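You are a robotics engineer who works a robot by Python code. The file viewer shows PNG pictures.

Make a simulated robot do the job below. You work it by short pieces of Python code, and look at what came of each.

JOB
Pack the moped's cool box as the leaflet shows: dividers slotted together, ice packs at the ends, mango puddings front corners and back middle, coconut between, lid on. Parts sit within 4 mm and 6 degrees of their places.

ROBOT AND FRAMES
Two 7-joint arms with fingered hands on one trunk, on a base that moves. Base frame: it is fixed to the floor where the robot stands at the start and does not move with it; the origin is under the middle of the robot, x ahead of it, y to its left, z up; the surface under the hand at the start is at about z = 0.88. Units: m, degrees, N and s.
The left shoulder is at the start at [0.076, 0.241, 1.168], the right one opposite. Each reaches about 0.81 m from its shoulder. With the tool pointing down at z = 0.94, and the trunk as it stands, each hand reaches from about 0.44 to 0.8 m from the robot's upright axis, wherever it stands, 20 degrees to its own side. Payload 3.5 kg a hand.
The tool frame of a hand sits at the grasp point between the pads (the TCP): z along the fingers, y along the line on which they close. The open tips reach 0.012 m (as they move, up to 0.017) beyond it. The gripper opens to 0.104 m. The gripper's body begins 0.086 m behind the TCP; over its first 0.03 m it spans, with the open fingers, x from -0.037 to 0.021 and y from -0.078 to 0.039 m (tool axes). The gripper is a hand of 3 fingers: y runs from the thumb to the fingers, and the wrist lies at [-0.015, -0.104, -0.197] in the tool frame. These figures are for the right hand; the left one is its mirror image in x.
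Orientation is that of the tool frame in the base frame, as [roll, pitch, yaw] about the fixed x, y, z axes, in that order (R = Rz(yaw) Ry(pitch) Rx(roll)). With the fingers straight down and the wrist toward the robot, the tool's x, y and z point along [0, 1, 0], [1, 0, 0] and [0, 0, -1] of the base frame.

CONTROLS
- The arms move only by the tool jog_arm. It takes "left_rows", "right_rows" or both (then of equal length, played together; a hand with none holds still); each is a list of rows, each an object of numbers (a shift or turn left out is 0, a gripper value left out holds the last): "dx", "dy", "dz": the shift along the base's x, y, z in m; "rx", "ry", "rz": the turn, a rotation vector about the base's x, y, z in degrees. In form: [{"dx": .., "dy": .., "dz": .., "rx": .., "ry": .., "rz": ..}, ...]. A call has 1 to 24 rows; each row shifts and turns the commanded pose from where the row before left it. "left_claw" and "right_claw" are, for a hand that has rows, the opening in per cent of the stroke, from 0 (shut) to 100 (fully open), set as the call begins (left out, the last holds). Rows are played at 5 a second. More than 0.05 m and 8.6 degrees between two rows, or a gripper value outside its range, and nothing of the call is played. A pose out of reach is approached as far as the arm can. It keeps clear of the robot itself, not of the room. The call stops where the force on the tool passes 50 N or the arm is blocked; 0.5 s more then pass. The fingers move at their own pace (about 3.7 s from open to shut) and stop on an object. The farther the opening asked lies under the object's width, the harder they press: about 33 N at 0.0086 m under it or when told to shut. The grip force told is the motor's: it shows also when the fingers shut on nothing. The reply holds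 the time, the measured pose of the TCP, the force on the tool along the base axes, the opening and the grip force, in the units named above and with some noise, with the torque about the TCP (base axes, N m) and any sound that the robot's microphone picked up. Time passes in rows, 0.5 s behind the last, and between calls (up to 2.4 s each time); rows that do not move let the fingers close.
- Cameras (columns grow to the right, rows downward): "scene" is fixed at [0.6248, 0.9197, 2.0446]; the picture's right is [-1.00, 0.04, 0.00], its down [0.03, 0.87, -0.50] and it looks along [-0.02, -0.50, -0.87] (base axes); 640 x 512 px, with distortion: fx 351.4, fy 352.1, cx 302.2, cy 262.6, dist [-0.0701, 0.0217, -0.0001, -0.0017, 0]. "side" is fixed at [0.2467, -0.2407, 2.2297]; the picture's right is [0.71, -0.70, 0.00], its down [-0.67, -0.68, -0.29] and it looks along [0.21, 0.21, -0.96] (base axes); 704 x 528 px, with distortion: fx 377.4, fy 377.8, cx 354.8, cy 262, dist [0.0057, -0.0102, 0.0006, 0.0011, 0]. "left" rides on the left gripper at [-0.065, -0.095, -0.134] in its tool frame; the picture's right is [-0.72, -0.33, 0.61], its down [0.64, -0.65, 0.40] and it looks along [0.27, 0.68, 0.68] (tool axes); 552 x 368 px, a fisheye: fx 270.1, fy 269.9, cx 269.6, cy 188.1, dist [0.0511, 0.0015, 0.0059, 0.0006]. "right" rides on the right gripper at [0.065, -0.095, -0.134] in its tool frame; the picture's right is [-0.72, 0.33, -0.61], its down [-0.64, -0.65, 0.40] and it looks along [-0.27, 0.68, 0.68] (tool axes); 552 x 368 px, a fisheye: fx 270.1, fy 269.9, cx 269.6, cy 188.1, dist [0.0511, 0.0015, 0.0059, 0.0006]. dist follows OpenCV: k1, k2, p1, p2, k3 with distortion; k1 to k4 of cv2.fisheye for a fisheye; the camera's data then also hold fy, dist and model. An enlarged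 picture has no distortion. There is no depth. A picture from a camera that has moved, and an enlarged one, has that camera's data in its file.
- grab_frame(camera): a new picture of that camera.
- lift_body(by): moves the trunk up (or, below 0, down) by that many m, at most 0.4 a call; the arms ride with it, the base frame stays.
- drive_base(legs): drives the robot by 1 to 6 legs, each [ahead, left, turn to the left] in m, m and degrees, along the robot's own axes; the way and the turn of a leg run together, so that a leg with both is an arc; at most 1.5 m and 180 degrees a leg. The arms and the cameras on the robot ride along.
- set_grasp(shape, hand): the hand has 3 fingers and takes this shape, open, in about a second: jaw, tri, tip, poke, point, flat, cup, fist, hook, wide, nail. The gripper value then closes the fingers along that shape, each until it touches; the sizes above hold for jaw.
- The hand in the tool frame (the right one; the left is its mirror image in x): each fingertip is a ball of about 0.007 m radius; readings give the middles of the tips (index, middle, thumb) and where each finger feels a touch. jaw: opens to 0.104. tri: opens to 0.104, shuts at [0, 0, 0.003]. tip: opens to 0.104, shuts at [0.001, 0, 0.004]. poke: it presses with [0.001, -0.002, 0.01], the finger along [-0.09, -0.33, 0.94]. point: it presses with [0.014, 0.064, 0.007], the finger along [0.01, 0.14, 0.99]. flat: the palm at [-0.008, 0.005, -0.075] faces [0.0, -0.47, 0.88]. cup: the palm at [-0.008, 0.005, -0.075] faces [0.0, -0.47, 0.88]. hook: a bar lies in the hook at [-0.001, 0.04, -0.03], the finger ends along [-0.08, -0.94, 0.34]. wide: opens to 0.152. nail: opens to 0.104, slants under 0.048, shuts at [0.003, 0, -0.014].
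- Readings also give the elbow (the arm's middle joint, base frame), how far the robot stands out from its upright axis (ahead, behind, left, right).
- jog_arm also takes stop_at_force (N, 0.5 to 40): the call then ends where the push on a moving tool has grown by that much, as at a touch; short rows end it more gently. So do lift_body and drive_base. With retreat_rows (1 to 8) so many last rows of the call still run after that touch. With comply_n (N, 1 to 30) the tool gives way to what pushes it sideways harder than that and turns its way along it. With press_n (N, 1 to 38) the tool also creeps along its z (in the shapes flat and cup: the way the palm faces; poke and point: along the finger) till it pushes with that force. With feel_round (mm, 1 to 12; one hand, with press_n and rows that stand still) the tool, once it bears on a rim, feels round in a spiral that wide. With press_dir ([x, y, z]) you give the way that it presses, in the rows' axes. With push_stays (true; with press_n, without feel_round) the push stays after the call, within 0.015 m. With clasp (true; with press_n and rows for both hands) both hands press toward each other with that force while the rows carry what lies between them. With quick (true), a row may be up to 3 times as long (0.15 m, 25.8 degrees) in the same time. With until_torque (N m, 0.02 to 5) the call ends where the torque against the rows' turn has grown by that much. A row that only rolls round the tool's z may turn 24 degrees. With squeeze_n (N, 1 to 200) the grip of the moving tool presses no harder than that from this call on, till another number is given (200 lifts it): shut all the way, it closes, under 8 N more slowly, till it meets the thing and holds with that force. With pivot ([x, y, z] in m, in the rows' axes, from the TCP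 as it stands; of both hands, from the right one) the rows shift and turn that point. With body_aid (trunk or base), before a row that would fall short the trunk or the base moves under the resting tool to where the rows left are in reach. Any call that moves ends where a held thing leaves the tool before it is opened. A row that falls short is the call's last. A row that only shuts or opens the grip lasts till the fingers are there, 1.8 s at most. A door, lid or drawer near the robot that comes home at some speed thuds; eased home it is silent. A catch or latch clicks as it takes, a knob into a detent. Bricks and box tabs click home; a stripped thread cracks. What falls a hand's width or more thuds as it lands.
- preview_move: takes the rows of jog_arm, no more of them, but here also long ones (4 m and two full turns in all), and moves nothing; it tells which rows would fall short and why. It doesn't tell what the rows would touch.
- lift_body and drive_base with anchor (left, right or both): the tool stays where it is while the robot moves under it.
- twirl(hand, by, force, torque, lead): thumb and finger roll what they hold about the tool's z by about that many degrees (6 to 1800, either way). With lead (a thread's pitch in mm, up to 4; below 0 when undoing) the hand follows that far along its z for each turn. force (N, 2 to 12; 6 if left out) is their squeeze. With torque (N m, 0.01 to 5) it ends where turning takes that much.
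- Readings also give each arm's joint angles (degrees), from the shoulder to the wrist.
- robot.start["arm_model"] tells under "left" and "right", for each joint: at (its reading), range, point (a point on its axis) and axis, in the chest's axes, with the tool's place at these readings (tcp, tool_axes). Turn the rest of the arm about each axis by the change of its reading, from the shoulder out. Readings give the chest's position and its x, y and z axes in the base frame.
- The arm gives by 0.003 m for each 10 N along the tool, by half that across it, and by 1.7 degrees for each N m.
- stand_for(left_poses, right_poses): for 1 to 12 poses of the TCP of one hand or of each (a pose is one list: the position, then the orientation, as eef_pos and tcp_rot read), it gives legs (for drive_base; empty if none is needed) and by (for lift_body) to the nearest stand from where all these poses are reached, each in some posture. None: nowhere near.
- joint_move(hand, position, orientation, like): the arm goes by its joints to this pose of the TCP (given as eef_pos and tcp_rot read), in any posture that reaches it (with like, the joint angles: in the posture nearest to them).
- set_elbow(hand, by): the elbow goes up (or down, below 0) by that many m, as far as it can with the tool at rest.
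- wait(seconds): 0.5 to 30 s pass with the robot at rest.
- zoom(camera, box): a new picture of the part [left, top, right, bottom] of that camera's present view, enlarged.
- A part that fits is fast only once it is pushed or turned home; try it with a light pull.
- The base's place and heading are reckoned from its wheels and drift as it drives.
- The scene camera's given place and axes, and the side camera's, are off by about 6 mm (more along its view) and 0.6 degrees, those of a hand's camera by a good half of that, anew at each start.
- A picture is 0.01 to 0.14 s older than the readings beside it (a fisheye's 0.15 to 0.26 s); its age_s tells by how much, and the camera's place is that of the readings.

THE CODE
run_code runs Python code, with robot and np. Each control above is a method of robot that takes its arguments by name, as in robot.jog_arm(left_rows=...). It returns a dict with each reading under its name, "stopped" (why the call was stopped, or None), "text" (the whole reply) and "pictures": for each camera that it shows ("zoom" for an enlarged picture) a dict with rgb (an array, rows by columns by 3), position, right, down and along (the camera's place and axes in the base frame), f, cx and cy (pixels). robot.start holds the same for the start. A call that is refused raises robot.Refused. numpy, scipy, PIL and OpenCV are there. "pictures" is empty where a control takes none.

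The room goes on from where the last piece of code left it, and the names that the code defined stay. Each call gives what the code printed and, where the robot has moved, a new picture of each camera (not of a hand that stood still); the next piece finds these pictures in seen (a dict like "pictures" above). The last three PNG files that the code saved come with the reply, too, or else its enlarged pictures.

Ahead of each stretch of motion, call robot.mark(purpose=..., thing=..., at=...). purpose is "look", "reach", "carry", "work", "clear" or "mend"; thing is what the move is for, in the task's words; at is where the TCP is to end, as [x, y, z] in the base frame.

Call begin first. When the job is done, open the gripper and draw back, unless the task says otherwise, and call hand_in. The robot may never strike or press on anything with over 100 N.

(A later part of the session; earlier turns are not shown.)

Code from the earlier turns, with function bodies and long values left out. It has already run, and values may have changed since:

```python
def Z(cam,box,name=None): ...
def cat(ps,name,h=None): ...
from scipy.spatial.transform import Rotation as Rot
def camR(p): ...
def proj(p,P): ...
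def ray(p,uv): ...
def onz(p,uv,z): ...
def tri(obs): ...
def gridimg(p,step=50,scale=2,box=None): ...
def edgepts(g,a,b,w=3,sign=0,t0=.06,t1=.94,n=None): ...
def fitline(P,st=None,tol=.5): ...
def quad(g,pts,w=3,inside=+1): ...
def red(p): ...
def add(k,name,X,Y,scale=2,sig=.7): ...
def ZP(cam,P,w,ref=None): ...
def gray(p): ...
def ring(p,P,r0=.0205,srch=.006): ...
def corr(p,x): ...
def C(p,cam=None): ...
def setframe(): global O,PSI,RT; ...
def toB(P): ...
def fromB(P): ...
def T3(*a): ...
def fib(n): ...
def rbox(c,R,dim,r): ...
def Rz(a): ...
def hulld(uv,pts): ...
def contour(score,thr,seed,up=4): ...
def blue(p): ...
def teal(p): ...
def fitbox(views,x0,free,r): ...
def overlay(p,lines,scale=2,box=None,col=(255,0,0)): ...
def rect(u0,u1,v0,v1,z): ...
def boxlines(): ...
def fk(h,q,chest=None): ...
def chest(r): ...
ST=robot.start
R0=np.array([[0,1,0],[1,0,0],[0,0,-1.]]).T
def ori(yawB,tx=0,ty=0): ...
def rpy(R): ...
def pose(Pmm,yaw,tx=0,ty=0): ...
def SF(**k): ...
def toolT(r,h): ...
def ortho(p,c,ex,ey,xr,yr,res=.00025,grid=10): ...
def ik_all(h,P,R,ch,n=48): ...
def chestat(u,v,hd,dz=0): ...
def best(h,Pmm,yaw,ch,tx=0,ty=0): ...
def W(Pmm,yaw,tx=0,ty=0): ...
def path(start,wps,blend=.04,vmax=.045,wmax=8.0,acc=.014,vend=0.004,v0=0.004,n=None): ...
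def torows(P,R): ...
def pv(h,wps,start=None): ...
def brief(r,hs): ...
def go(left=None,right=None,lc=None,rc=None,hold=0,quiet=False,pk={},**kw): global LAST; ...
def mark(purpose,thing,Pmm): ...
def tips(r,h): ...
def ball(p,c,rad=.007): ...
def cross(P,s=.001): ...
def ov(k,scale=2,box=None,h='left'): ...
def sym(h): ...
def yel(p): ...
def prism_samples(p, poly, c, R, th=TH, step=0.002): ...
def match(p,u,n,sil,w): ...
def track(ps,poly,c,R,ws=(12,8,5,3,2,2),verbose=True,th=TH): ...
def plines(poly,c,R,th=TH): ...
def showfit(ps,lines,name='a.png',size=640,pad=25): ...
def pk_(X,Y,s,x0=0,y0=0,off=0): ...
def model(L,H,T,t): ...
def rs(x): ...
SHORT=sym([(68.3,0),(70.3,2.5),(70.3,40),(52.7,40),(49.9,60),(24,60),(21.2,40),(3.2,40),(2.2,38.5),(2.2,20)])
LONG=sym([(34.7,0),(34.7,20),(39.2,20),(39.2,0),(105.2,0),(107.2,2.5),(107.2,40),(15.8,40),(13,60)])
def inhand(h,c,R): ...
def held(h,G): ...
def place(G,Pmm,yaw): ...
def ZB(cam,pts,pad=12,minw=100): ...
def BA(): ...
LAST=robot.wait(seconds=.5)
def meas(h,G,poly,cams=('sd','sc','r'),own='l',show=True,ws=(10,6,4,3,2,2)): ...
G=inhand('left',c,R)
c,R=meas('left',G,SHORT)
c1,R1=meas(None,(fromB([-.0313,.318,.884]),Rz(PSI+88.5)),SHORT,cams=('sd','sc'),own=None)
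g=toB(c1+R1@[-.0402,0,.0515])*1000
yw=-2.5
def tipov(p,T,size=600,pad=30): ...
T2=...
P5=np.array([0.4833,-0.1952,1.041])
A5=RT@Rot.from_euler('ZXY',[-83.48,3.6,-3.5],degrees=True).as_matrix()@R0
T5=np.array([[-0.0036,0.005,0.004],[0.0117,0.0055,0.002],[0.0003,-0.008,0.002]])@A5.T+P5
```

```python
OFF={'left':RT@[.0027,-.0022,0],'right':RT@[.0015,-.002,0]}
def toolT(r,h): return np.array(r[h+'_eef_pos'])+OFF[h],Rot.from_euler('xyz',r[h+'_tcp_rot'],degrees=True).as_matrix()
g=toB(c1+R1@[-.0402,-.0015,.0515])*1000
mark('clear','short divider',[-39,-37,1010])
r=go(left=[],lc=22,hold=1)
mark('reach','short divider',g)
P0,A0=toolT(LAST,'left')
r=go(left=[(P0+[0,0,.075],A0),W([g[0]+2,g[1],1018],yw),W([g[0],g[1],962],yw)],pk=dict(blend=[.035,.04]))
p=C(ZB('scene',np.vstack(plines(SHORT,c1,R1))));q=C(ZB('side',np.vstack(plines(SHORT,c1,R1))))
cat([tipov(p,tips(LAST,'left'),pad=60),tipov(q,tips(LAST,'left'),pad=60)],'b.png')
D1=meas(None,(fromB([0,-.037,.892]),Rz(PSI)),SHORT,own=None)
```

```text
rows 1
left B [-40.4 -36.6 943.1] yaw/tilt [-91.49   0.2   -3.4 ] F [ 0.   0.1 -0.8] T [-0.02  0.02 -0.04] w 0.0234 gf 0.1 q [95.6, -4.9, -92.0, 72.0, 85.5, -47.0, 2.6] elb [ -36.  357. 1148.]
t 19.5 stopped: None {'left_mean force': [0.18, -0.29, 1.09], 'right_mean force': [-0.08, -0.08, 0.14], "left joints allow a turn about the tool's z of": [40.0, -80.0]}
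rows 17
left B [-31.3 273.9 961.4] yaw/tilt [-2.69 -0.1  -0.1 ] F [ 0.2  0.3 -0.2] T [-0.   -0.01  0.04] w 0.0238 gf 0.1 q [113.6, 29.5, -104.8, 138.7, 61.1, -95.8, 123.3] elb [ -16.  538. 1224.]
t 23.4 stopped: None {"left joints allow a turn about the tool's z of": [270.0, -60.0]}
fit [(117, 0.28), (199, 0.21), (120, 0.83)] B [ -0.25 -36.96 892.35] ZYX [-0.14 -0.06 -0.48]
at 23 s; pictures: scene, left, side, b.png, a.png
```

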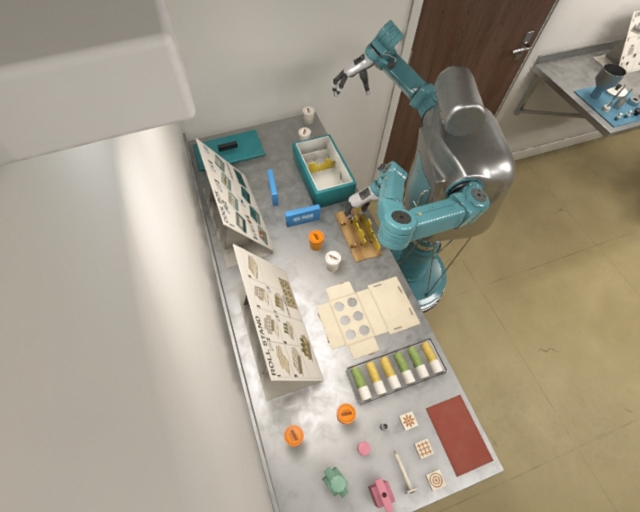

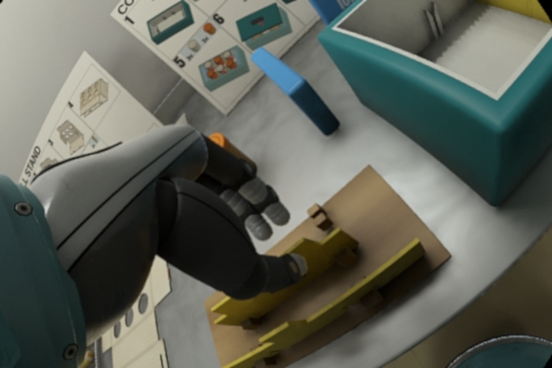

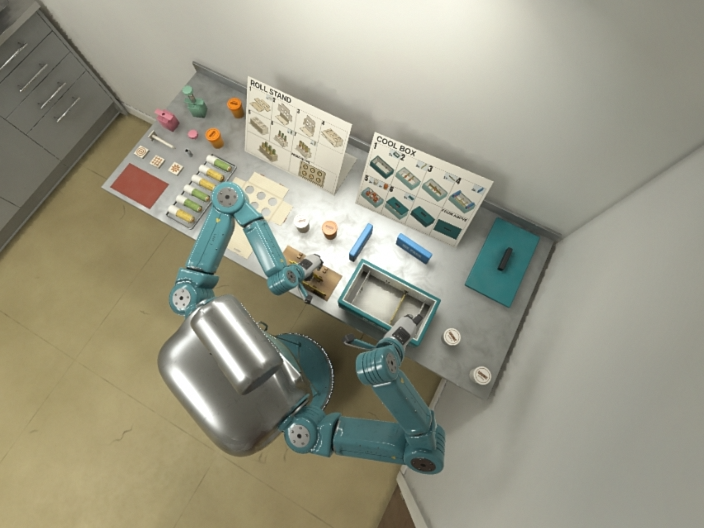

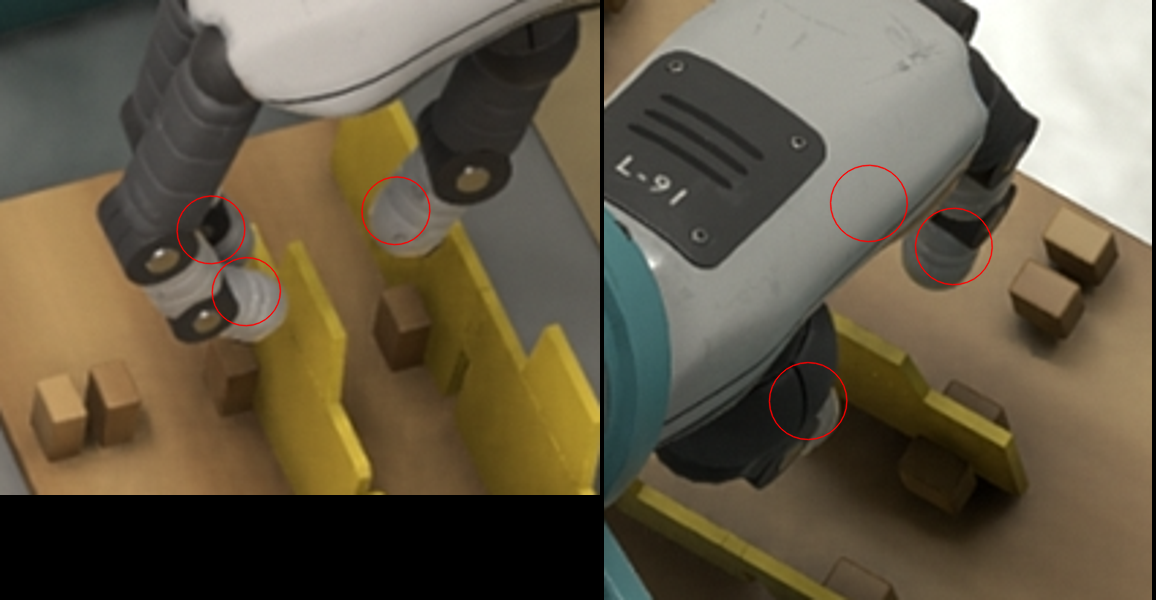

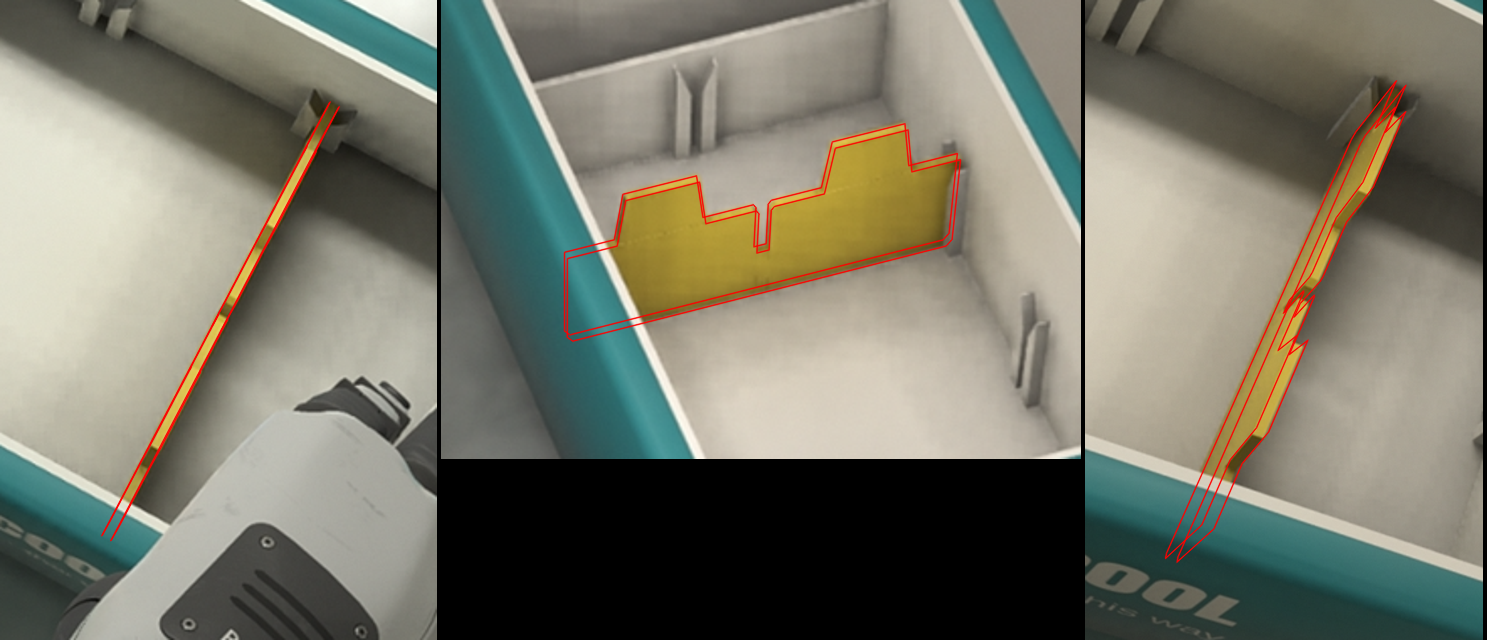

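```python
def rawT(r,h): return np.array(r[h+'_eef_pos']),Rot.from_euler('xyz',r[h+'_tcp_rot'],degrees=True).as_matrix()
OFF={'left':RT@[.0021,-.0012,0],'right':RT@[.0015,-.0015,0]}
CMD={h:(rawT(LAST,h)[0]+OFF[h],rawT(LAST,h)[1]) for h in OFF};CMD['left']=(fromB([-.0321,.2756,.9615]),CMD['left'][1])
def toolT(r,h): return CMD[h] if r is LAST else (rawT(r,h)[0]+OFF[h],rawT(r,h)[1])
def resync(h): CMD[h]=(rawT(LAST,h)[0]+OFF[h],rawT(LAST,h)[1])
def brief(r,hs):
    for h in hs:
        P,R=CMD[h];Pr,Rr=rawT(r,h);e=Rot.from_matrix(RT.T@Rr@R0.T).as_euler('ZXY',degrees=True);Pf=fk(h,r[h+'_joint angles'],chest(r))[0]
        print(h,'cmd',(toB(P)*1000).round(1),'read-cmd',((Pr+OFF[h]-P)@RT*1000).round(1),'fk-cmd',((Pf+OFF[h]-P)@RT*1000).round(1),'ang',e.round(1),round(np.degrees(Rot.from_matrix(Rr@R.T).magnitude()),2),'F',(np.array(r.get(h+'_mean force',r[h+'_force']))@RT).round(1),'T',(np.array(r[h+'_wrist_torque'])@RT).round(2),'w',r[h+'_grip_width'],'gf',r[h+'_finger_force'],'\n   q',r[h+'_joint angles'],'elb',(toB(r[h+'_elbow'])*1000).round(),'tips',(np.array(r[h+'_fingertips'])*1000).round(1).tolist())
    print('t',r['time_s'],'stopped:',r['stopped'],{k:v for k,v in r.items() if k not in ST and 'mean' not in k and 'allow' not in k})
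def go(left=None,right=None,lc=None,rc=None,hold=0,quiet=False,pk={},pkr=None,**kw):
    global LAST
    A={h:w for h,w in(('left',left),('right',right)) if w is not None};args={};PK={'left':pk,'right':pkr if pkr is not None else pk}
    pa={h:path(CMD[h],w,**PK[h]) for h,w in A.items() if len(w)}
    N=max([len(p[0])-1 for p in pa.values()],default=0)
    for h,w in A.items():
        args[h+'_rows']=(torows(*path(CMD[h],w,**{**PK[h],'n':N})) if len(w) else [dict(dx=0.)]*N)+[dict(dx=0.)]*hold
    assert N+hold<=24,N+hold
    if lc is not None: args['left_claw']=float(lc)
    if rc is not None: args['right_claw']=float(rc)
    r=robot.jog_arm(**args,**kw);LAST=r
    for h,w in A.items():
        if len(w): CMD[h]=(np.array(w[-1][0],float),w[-1][1])
        if r['stopped'] or any(k in kw for k in('press_n','comply_n')) or np.linalg.norm(rawT(r,h)[0]+OFF[h]-CMD[h][0])>.005: print('RESYNC',h,toB(CMD[h][0])*1000);resync(h)
    if not quiet: print('rows',N+hold);brief(r,A)
    return r
r=go(left=[W(g,yw)],pk=dict(acc=.008))
r=go(left=[],lc=0,hold=2,squeeze_n=18)
mark('carry','short divider',[-40,37,943])
P0,A0=CMD['left']
r=go(left=[(P0+[0,0,.05],A0)],pk=dict(acc=.005,v0=.002))
G=(A0.T@(c1-P0),A0.T@R1)
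c,R=meas('left',G,SHORT,cams=('sd','sc','l'),own=None,ws=(16,12,8,6,4,3,2,2))
```

```text
rows 3
left cmd [-31.6 276.  935.7] read-cmd [0.5 0.4 0. ] fk-cmd [ 1.3 -0.5  0.6] ang [-2.3  0.  -0.3] 0.37 F [ 0.3  0.4 -0.4] T [0.02 0.01 0.  ] w 0.0238 gf 0.1 
   q [110.1, 28.8, -107.8, 138.2, 56.2, -95.7, 125.1] elb [ -10.  534. 1211.] tips [[-6.2, 18.9, 4.0], [11.4, 17.5, 3.2], [0.3, -19.6, 3.3]]
t 24.4 stopped: None {}
rows 2
left cmd [-31.6 276.  935.7] read-cmd [ 0.5  0.4 -0.1] fk-cmd [ 1.3 -0.6  0.6] ang [-2.3  0.  -0.3] 0.37 F [-0.2  0.1  0.2] T [-0.01 -0.02 -0.05] w 0.0 gf 18.1 
   q [110.1, 28.8, -107.8, 138.2, 56.2, -95.7, 125.1] elb [ -10.  534. 1211.] tips [[-1.9, 4.5, 3.7], [11.1, 5.7, 2.7], [0.7, -7.0, 2.4]]
t 26.0 stopped: None {'left_touch': [[-0.0005, 0.0001, 0.0044], [0.011, 0.0, 0.0035], [0.0011, -0.003, 0.0023]]}
rows 6
left cmd [-31.6 276.  985.7] read-cmd [0.4 0.8 0.1] fk-cmd [0.3 0.9 0.7] ang [-2.3  0.  -0.2] 0.29 F [-0.4 -0.1 -0.3] T [ 0.01 -0.    0.01] w 0.0 gf 18.5 
   q [115.0, 30.3, -101.9, 138.3, 64.8, -96.8, 121.5] elb [ -18.  544. 1241.] tips [[-10.2, 3.0, 4.2], [10.0, 4.1, 3.9], [-2.0, -7.7, 3.1]]
t 27.7 stopped: None {'left_touch': [[-0.01, -0.0008, 0.0033], [0.0108, 0.0011, 0.0033], [-0.0019, -0.0043, 0.0026]]}
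fit [(68, 1.04), (202, 0.29), (178, 0.23)] B [-31.45 309.99 934.91] ZYX [82.06  5.52  2.82]
at 28 s; pictures: scene, left, side, a.png
```

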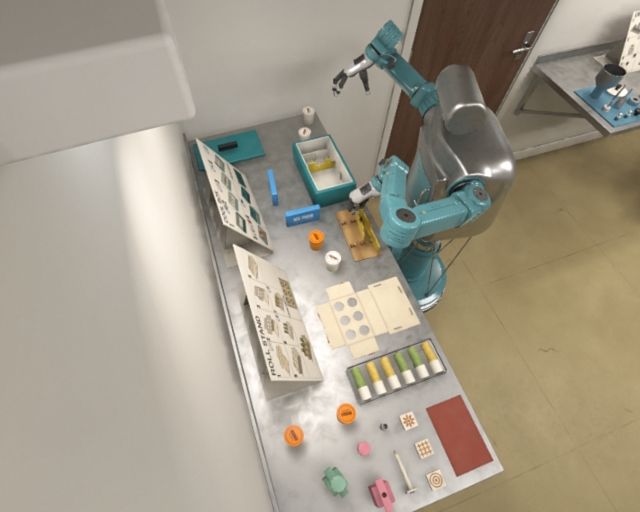

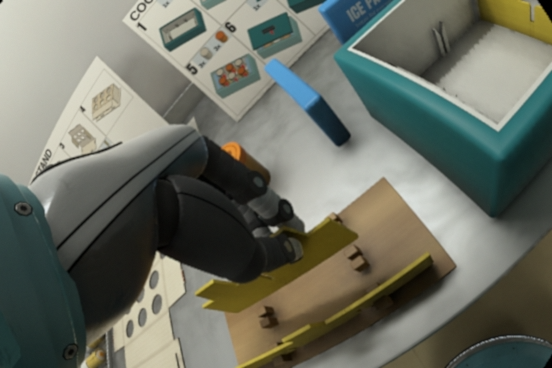

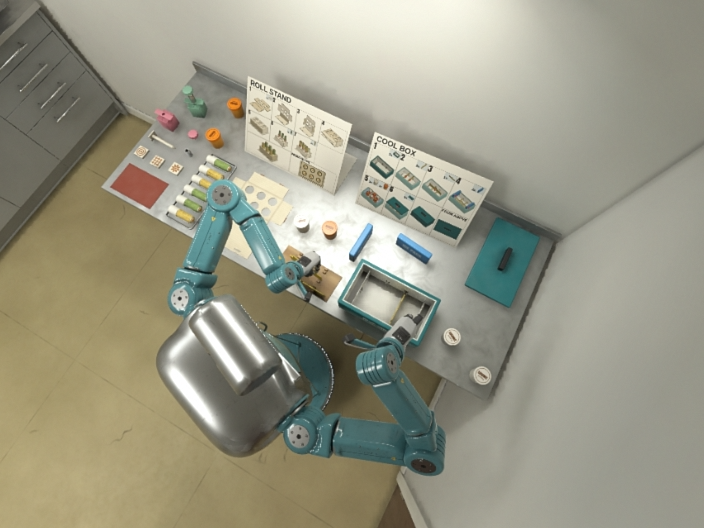

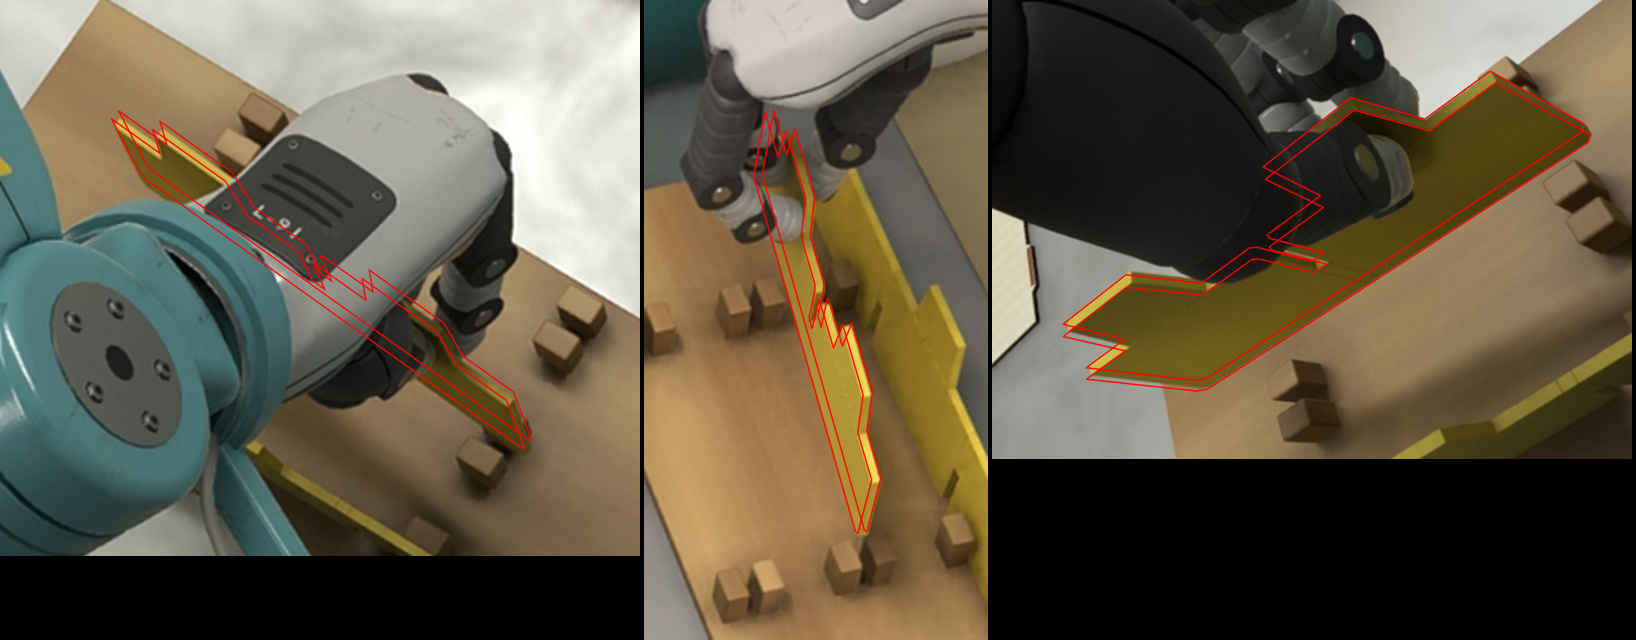

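```python
def oriE(z,x,y): return RT@Rot.from_euler('ZXY',[z,x,y],degrees=True).as_matrix()@R0
At=oriE(-91.5,.2,-3.4);P0,A0=CMD['left']
r=go(left=[(P0+[0,0,.07],A0),(fromB([-.0395,.037,1.056]),At),(fromB([-.0395,.037,1.042]),At)],pk=dict(blend=[.03,.012]))
c,R=meas(None,(fromB([0,.037,.991]),Rz(PSI)),SHORT,ws=(16,12,8,6,4,3,2,2))
```

```text
rows 16
left cmd [ -39.5   37.  1042. ] read-cmd [ 1.  -0.1 -0.6] fk-cmd [ 0.1  0.5 -0.3] ang [-91.3   0.7  -3.5] 0.55 F [1.  0.2 0.1] T [-0.   -0.04  0.  ] w 0.0 gf 18.1 
   q [105.7, 9.8, -86.1, 91.5, 90.5, -54.7, 8.6] elb [ -13.  433. 1207.] tips [[-8.1, 2.9, 3.8], [11.1, 5.0, 3.5], [-1.6, -8.9, 2.5]]
t 31.4 stopped: None {'left_touch': [[-0.0082, 0.0003, 0.0036], [0.011, 0.0012, 0.0037], [-0.002, -0.0024, 0.003]]}
fit [(60, 0.29), (148, 0.24), (43, 0.21)] B [ -6.25  35.53 988.79] ZYX [-5.48  3.83  0.67]
fit [(216, 0.24)] B [ -5.71  34.29 989.08] ZYX [-5.21  3.5   0.64]
at 31 s; pictures: scene, left, side, a.png
```

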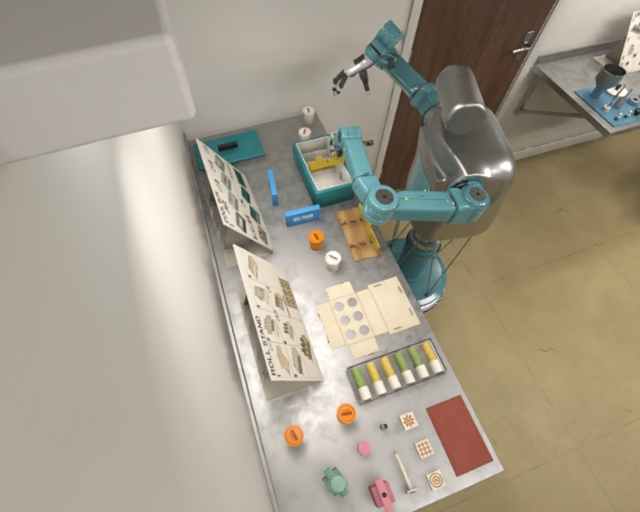

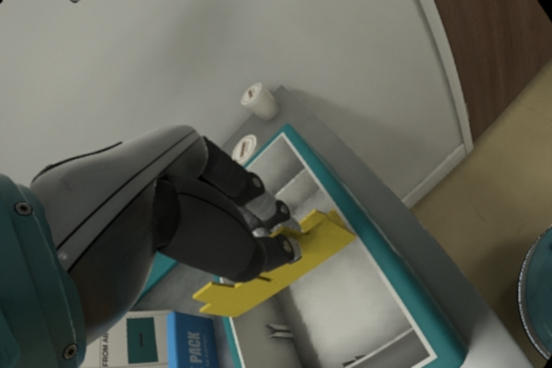

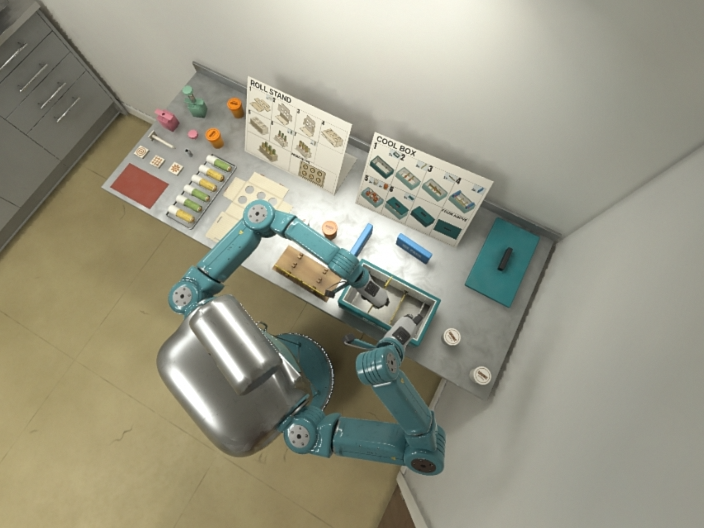

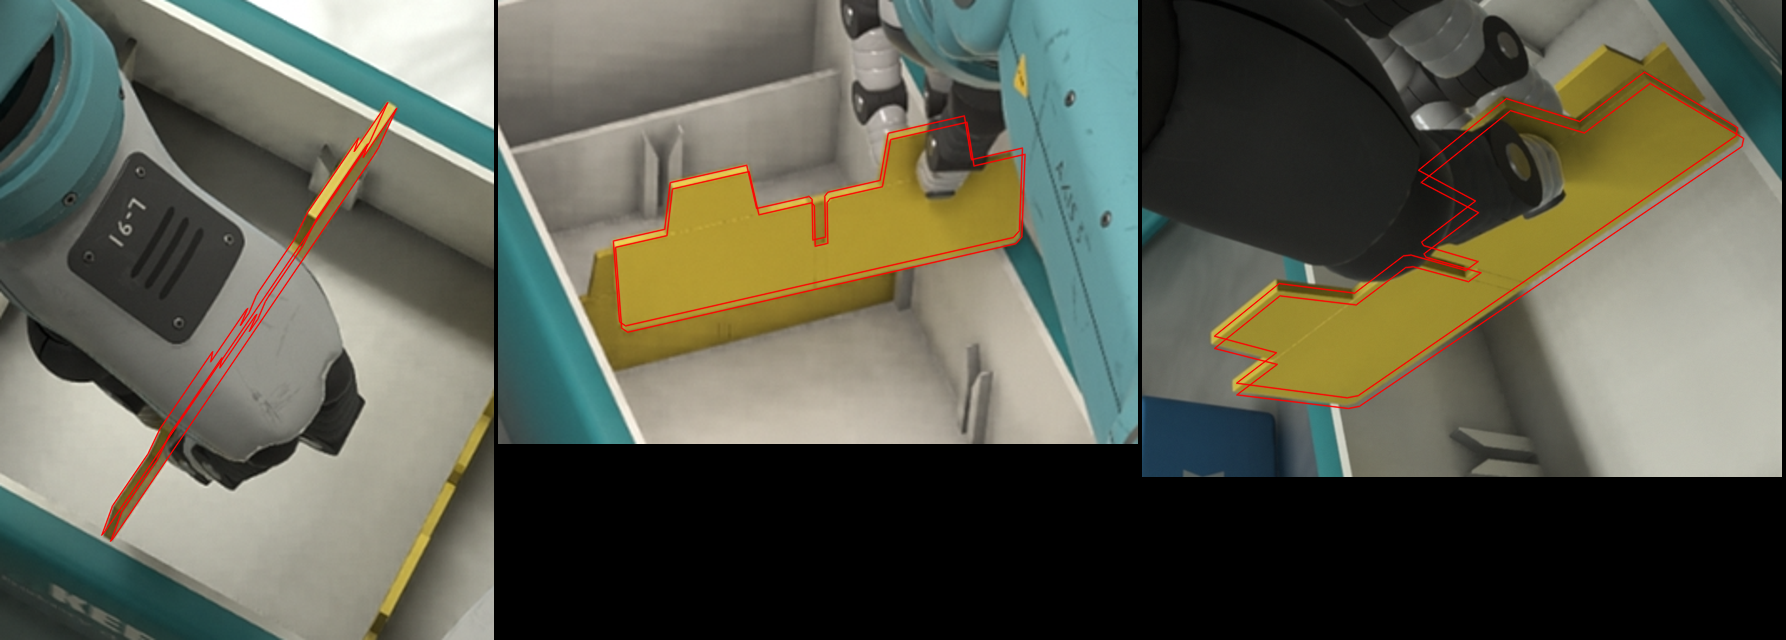

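```python
G=inhand('left',c,R)
r=go(left=[place(G,[0,37,985],0)],pk=dict(acc=.008))
c,R=meas('left',G,SHORT,ws=(16,12,8,6,4,3,2,2))
```

```text
rows 4
left cmd [ -36.7   35.9 1035.9] read-cmd [ 0.6 -0.5  0. ] fk-cmd [ 0.6  0.7 -0.5] ang [-85.7   4.2  -4.3] 0.36 F [-0.1 -0.3 -0.4] T [-0.03  0.04  0.02] w 0.0 gf 17.8 
   q [107.4, 10.0, -89.0, 95.8, 81.2, -53.4, 20.6] elb [ -12.  435. 1213.] tips [[-6.7, 3.5, 5.0], [11.1, 5.0, 3.5], [-1.7, -7.6, 2.2]]
t 32.5 stopped: None {'left_touch': [[-0.0072, 0.0001, 0.0043], [0.0107, -0.0002, 0.0035], [-0.0023, -0.0027, 0.0029]]}
fit [(61, 0.87), (162, 0.24), (40, 0.52)] B [  3.6   42.14 987.42] ZYX [ 5.29 -1.84  0.65]
fit [(230, 0.25)] B [  2.    41.88 987.79] ZYX [ 6.   -2.59  0.8 ]
at 33 s; pictures: scene, left, side, a.png
```

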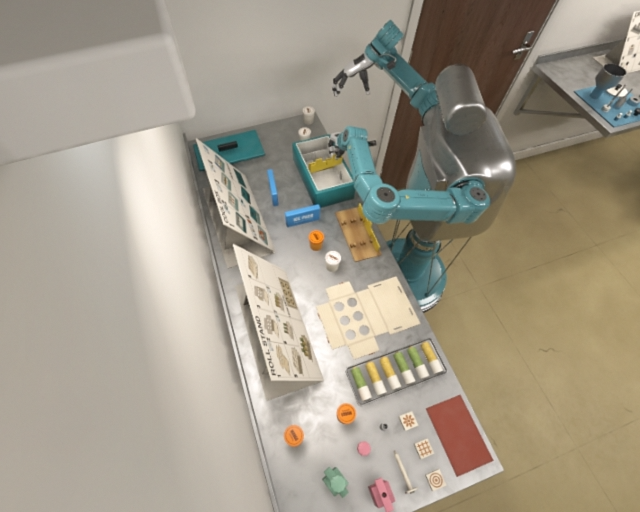

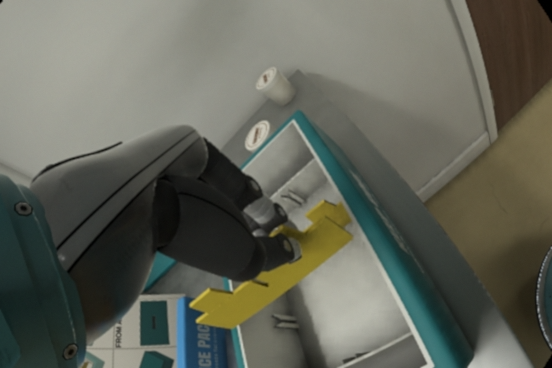

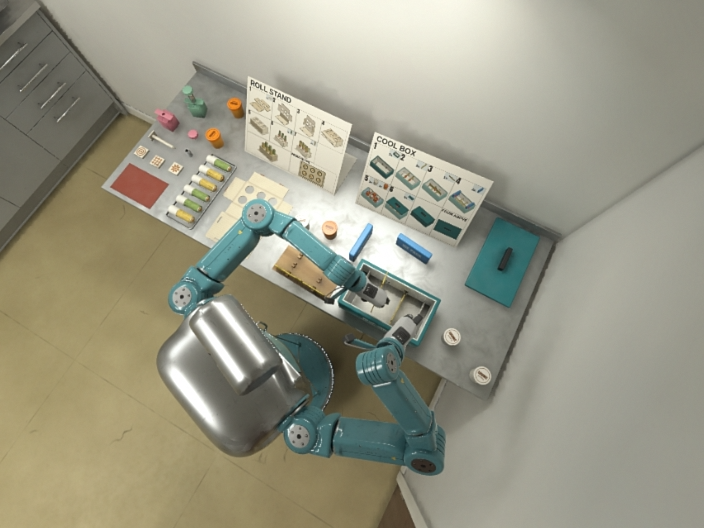

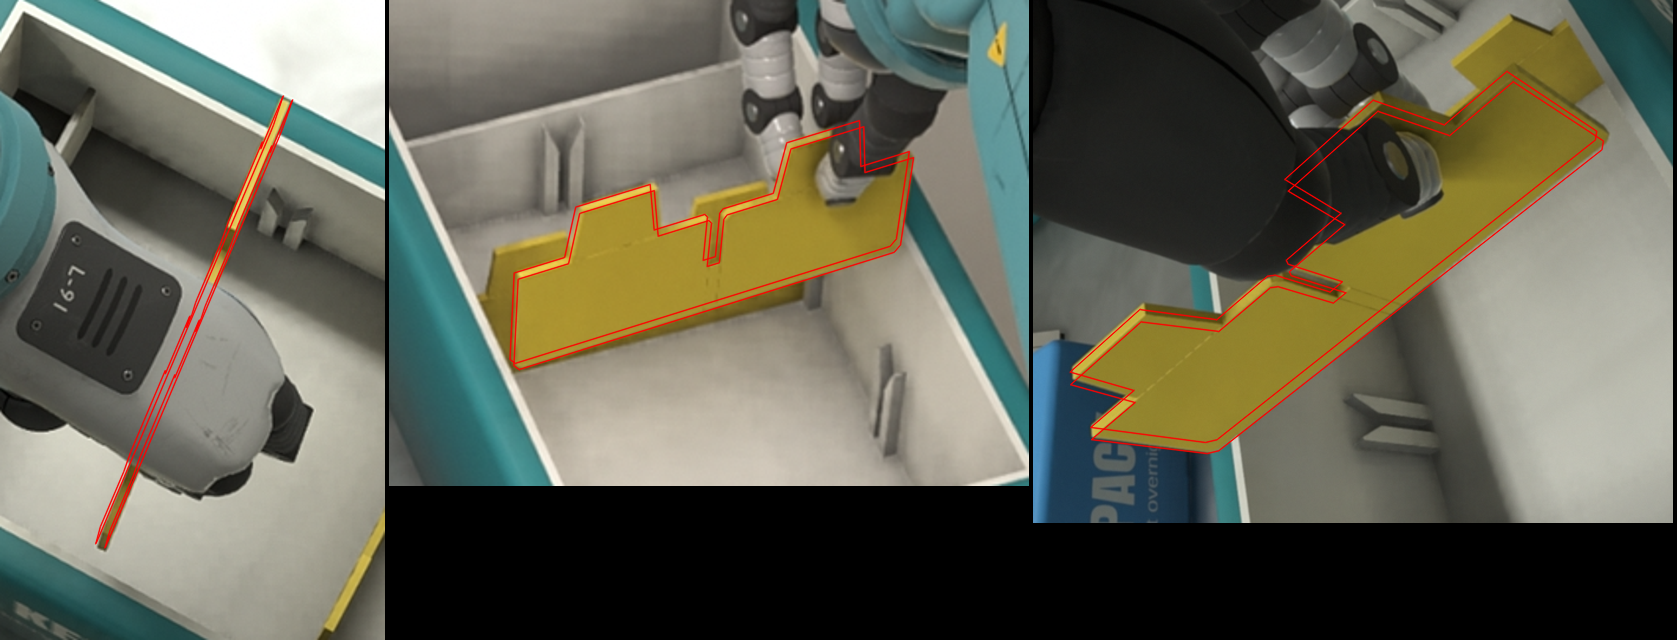

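```python
def watch(h,poly,c,R,n=3,dt=.5):
    global LAST
    for i in range(n):
        if i: LAST=robot.wait(seconds=dt)
        p=C(ZB(h,np.vstack(plines(poly,c,R))));c,R=track([p],poly,c,R,ws=(16,12,8,6,4,3,2,2))
        print(LAST['time_s'],(np.array(LAST[h+'_fingertips'])*1000).round(1).tolist(),LAST[h+'_finger_force'])
    return c,R
cl,Rl=watch('left',SHORT,c,R,4)
```

```text
fit [(232, 0.24)] B [  1.98  41.9  987.8 ] ZYX [ 5.98 -2.55  0.81]
32.5 [[-6.7, 3.5, 5.0], [11.1, 5.0, 3.5], [-1.7, -7.6, 2.2]] 17.8
fit [(236, 0.24)] B [ -0.55  40.46 986.74] ZYX [ 3.36 -0.87  0.97]
33.0 [[-6.3, 3.4, 4.2], [10.1, 4.0, 3.7], [-1.7, -7.6, 2.2]] 18.2
fit [(230, 0.24)] B [  1.45  42.37 988.01] ZYX [ 6.7  -2.83  0.46]
33.5 [[-6.2, 4.0, 5.7], [10.1, 4.0, 3.7], [-1.7, -7.6, 2.2]] 17.7
fit [(230, 0.24)] B [  1.43  42.36 988.02] ZYX [ 6.69 -2.84  0.44]
34.0 [[-6.2, 4.0, 5.7], [10.1, 4.0, 3.7], [-1.7, -7.6, 2.2]] 17.6
at 34 s; pictures: scene, side, 184_zoom.png, 187_zoom.png, 190_zoom.png
```

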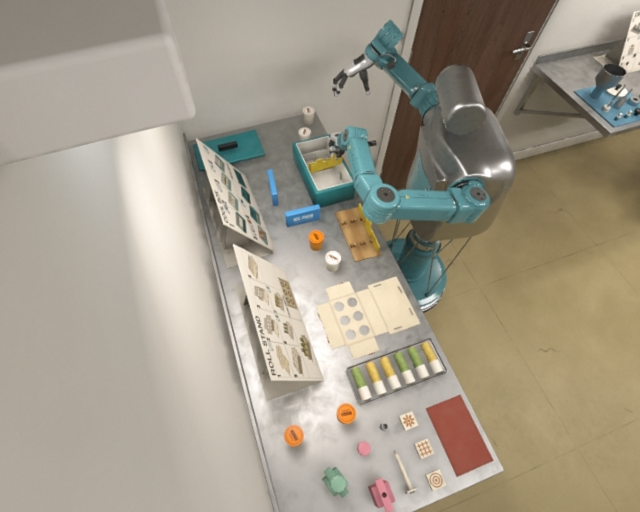

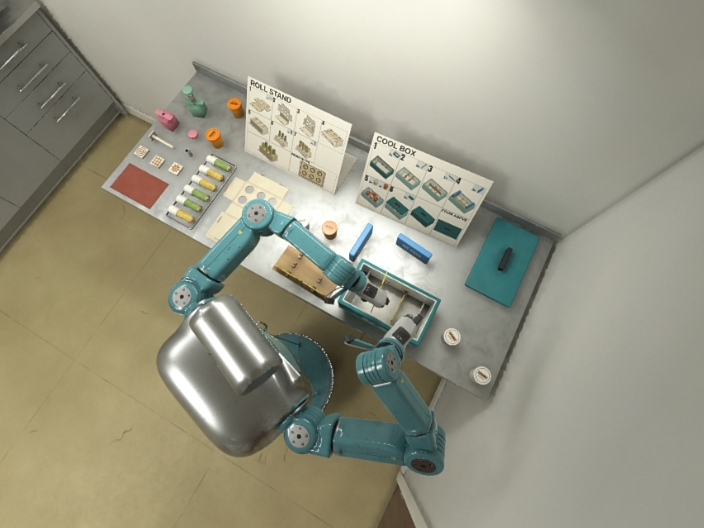

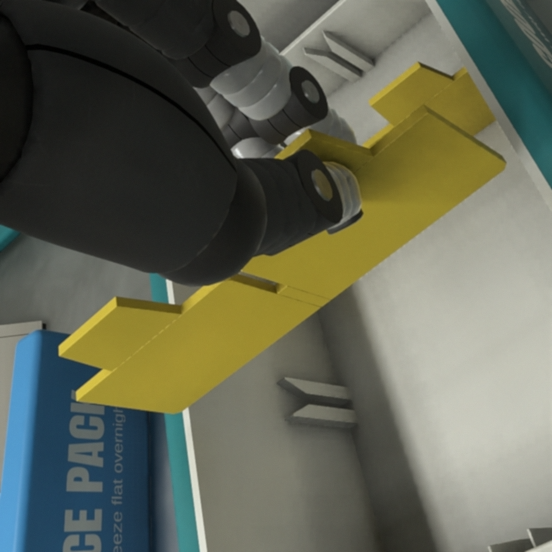

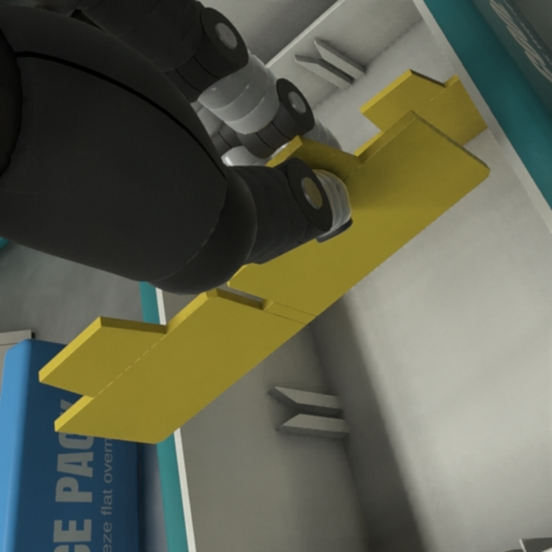

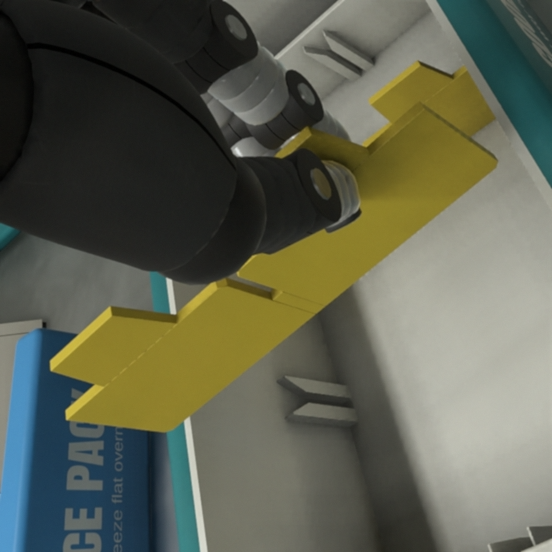

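```python
c,R=meas(None,(cl,Rl),SHORT,ws=(5,4,3,2,2),show=False)
G=inhand('left',c,R)
r=go(left=[place(G,[0,37,984.5],0)],pk=dict(acc=.008))
c,R=meas('left',G,SHORT,ws=(8,6,4,3,2,2))
```

```text
fit [(65, 0.48), (164, 0.24), (21, 0.58)] B [  2.98  42.97 988.04] ZYX [ 6.83 -2.86  0.39]
fit [(231, 0.24)] B [  1.39  42.4  988.07] ZYX [ 6.67 -2.84  0.44]
rows 4
left cmd [ -37.8   35.  1034.3] read-cmd [0.8 1.4 0.1] fk-cmd [ 1.2  1.8 -1.2] ang [-92.7   1.1  -5.1] 0.26 F [-0.6 -0.9 -0.8] T [-0.02 -0.02 -0.04] w 0.0 gf 18.2 
   q [104.0, 10.6, -86.2, 92.0, 89.5, -52.9, 6.7] elb [ -11.  437. 1195.] tips [[-6.2, 4.0, 5.7], [10.1, 4.0, 3.7], [-1.7, -7.6, 2.2]]
t 35.2 stopped: None {'left_touch': [[-0.007, 0.0004, 0.0035], [0.0099, 0.0006, 0.0028], [-0.0007, -0.0033, 0.0027]]}
fit [(64, 0.28), (128, 0.27), (41, 0.56)] B [ -0.07  37.68 983.17] ZYX [-0.7   0.12  1.79]
fit [(224, 0.25)] B [ -1.08  36.14 982.63] ZYX [-0.84  0.16  0.36]
at 35 s; pictures: scene, left, side, a.png
```

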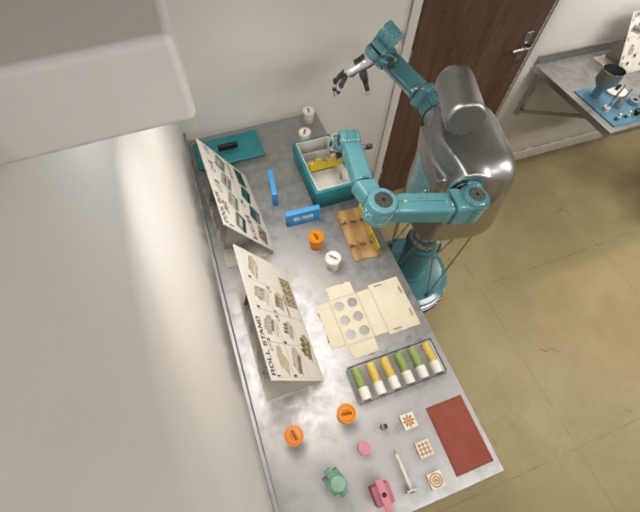

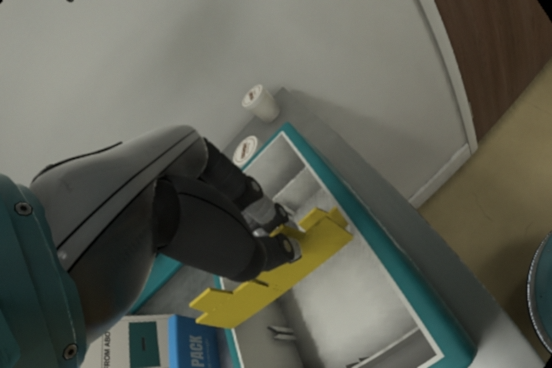

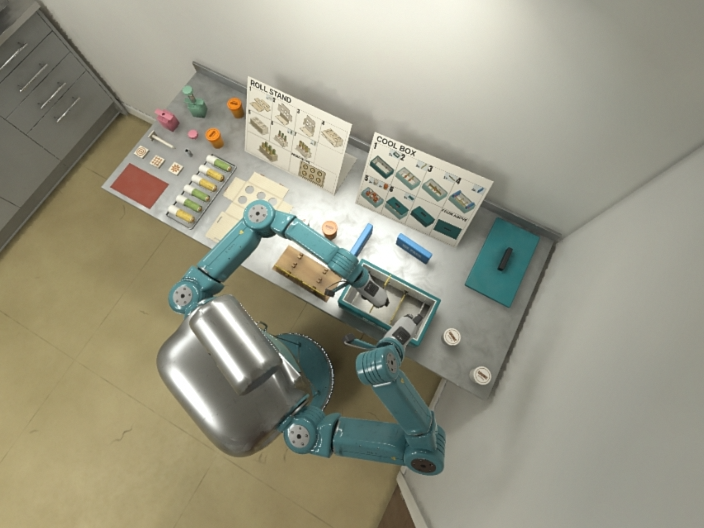

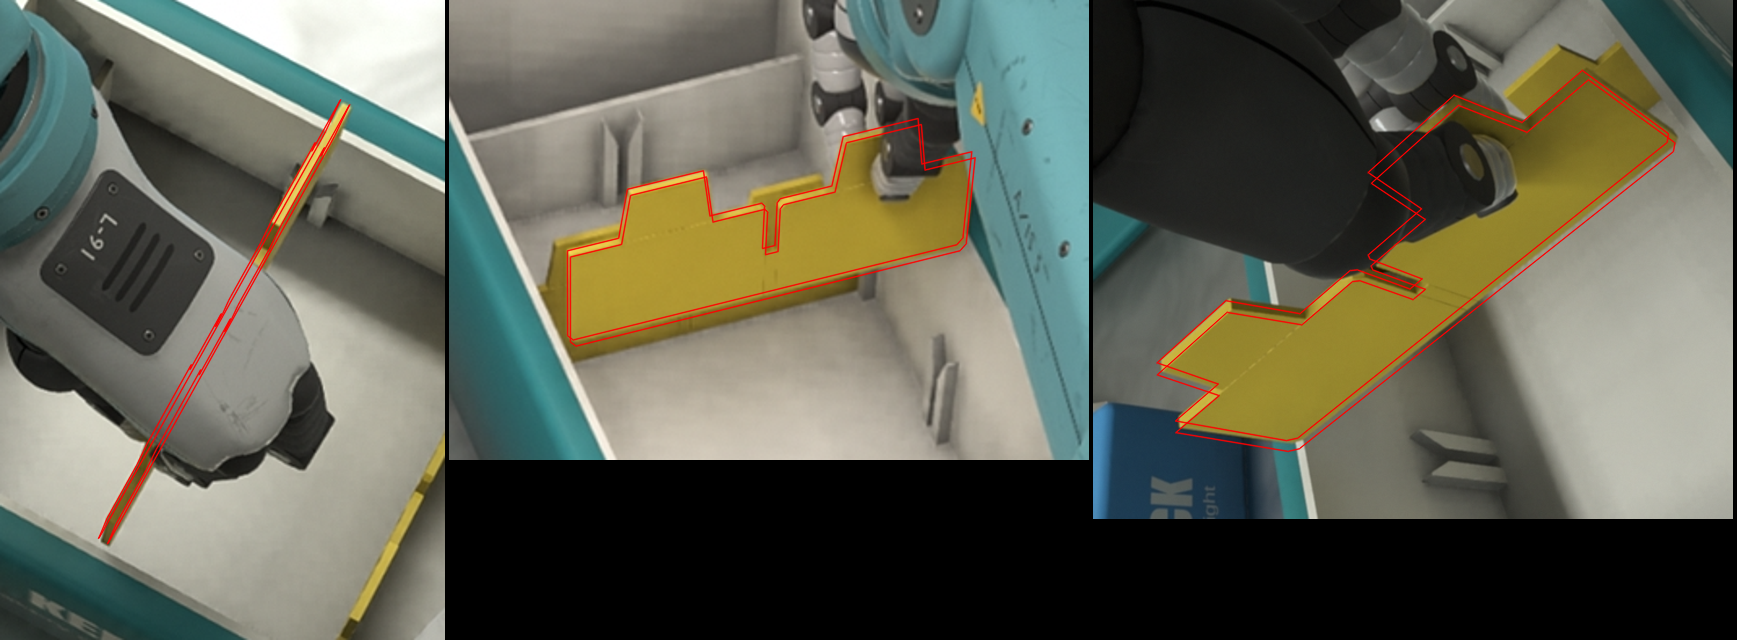

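```python
c=fromB([-.0002,.0368,.9832]);R=RT@Rot.from_euler('ZYX',[-.7,.12,.4],degrees=True).as_matrix()
G=inhand('left',c,R)
r=go(left=[place(G,[0,37,978],0),place(G,[0,37,891.5],0)],pk=dict(acc=.004,vmax=.008,blend=.003,vend=.002),stop_at_force=4)
c,R=meas('left',G,SHORT,ws=(6,4,3,2,2))
```

```text
rows 13
left cmd [-37.7  35.1 942.5] read-cmd [-0.6 -0.1  1. ] fk-cmd [ 0.9 -1.1  2.1] ang [-92.1   1.7  -5.2] 0.43 F [-0.2  0.6  2.2] T [0.02 0.02 0.04] w 0.0 gf 17.7 
   q [96.8, 10.6, -94.1, 93.1, 79.2, -44.0, 10.1] elb [ -11.  437. 1155.] tips [[-6.2, 4.0, 5.7], [10.2, 5.5, 3.4], [-2.1, -8.1, 2.8]]
t 39.3 stopped: None {'left_touch': [[-0.0069, -0.0001, 0.0047], [0.0096, 0.0, 0.0022], [-0.0012, -0.0031, 0.0028]]}
fit [(56, 0.25), (166, 0.13), (18, 0.62)] B [  0.13  36.57 892.66] ZYX [-0.34  0.32  0.8 ]
fit [(158, 0.24)] B [  1.91  35.49 892.42] ZYX [-0.75  0.19  1.34]
at 39 s; pictures: scene, left, side, a.png
```

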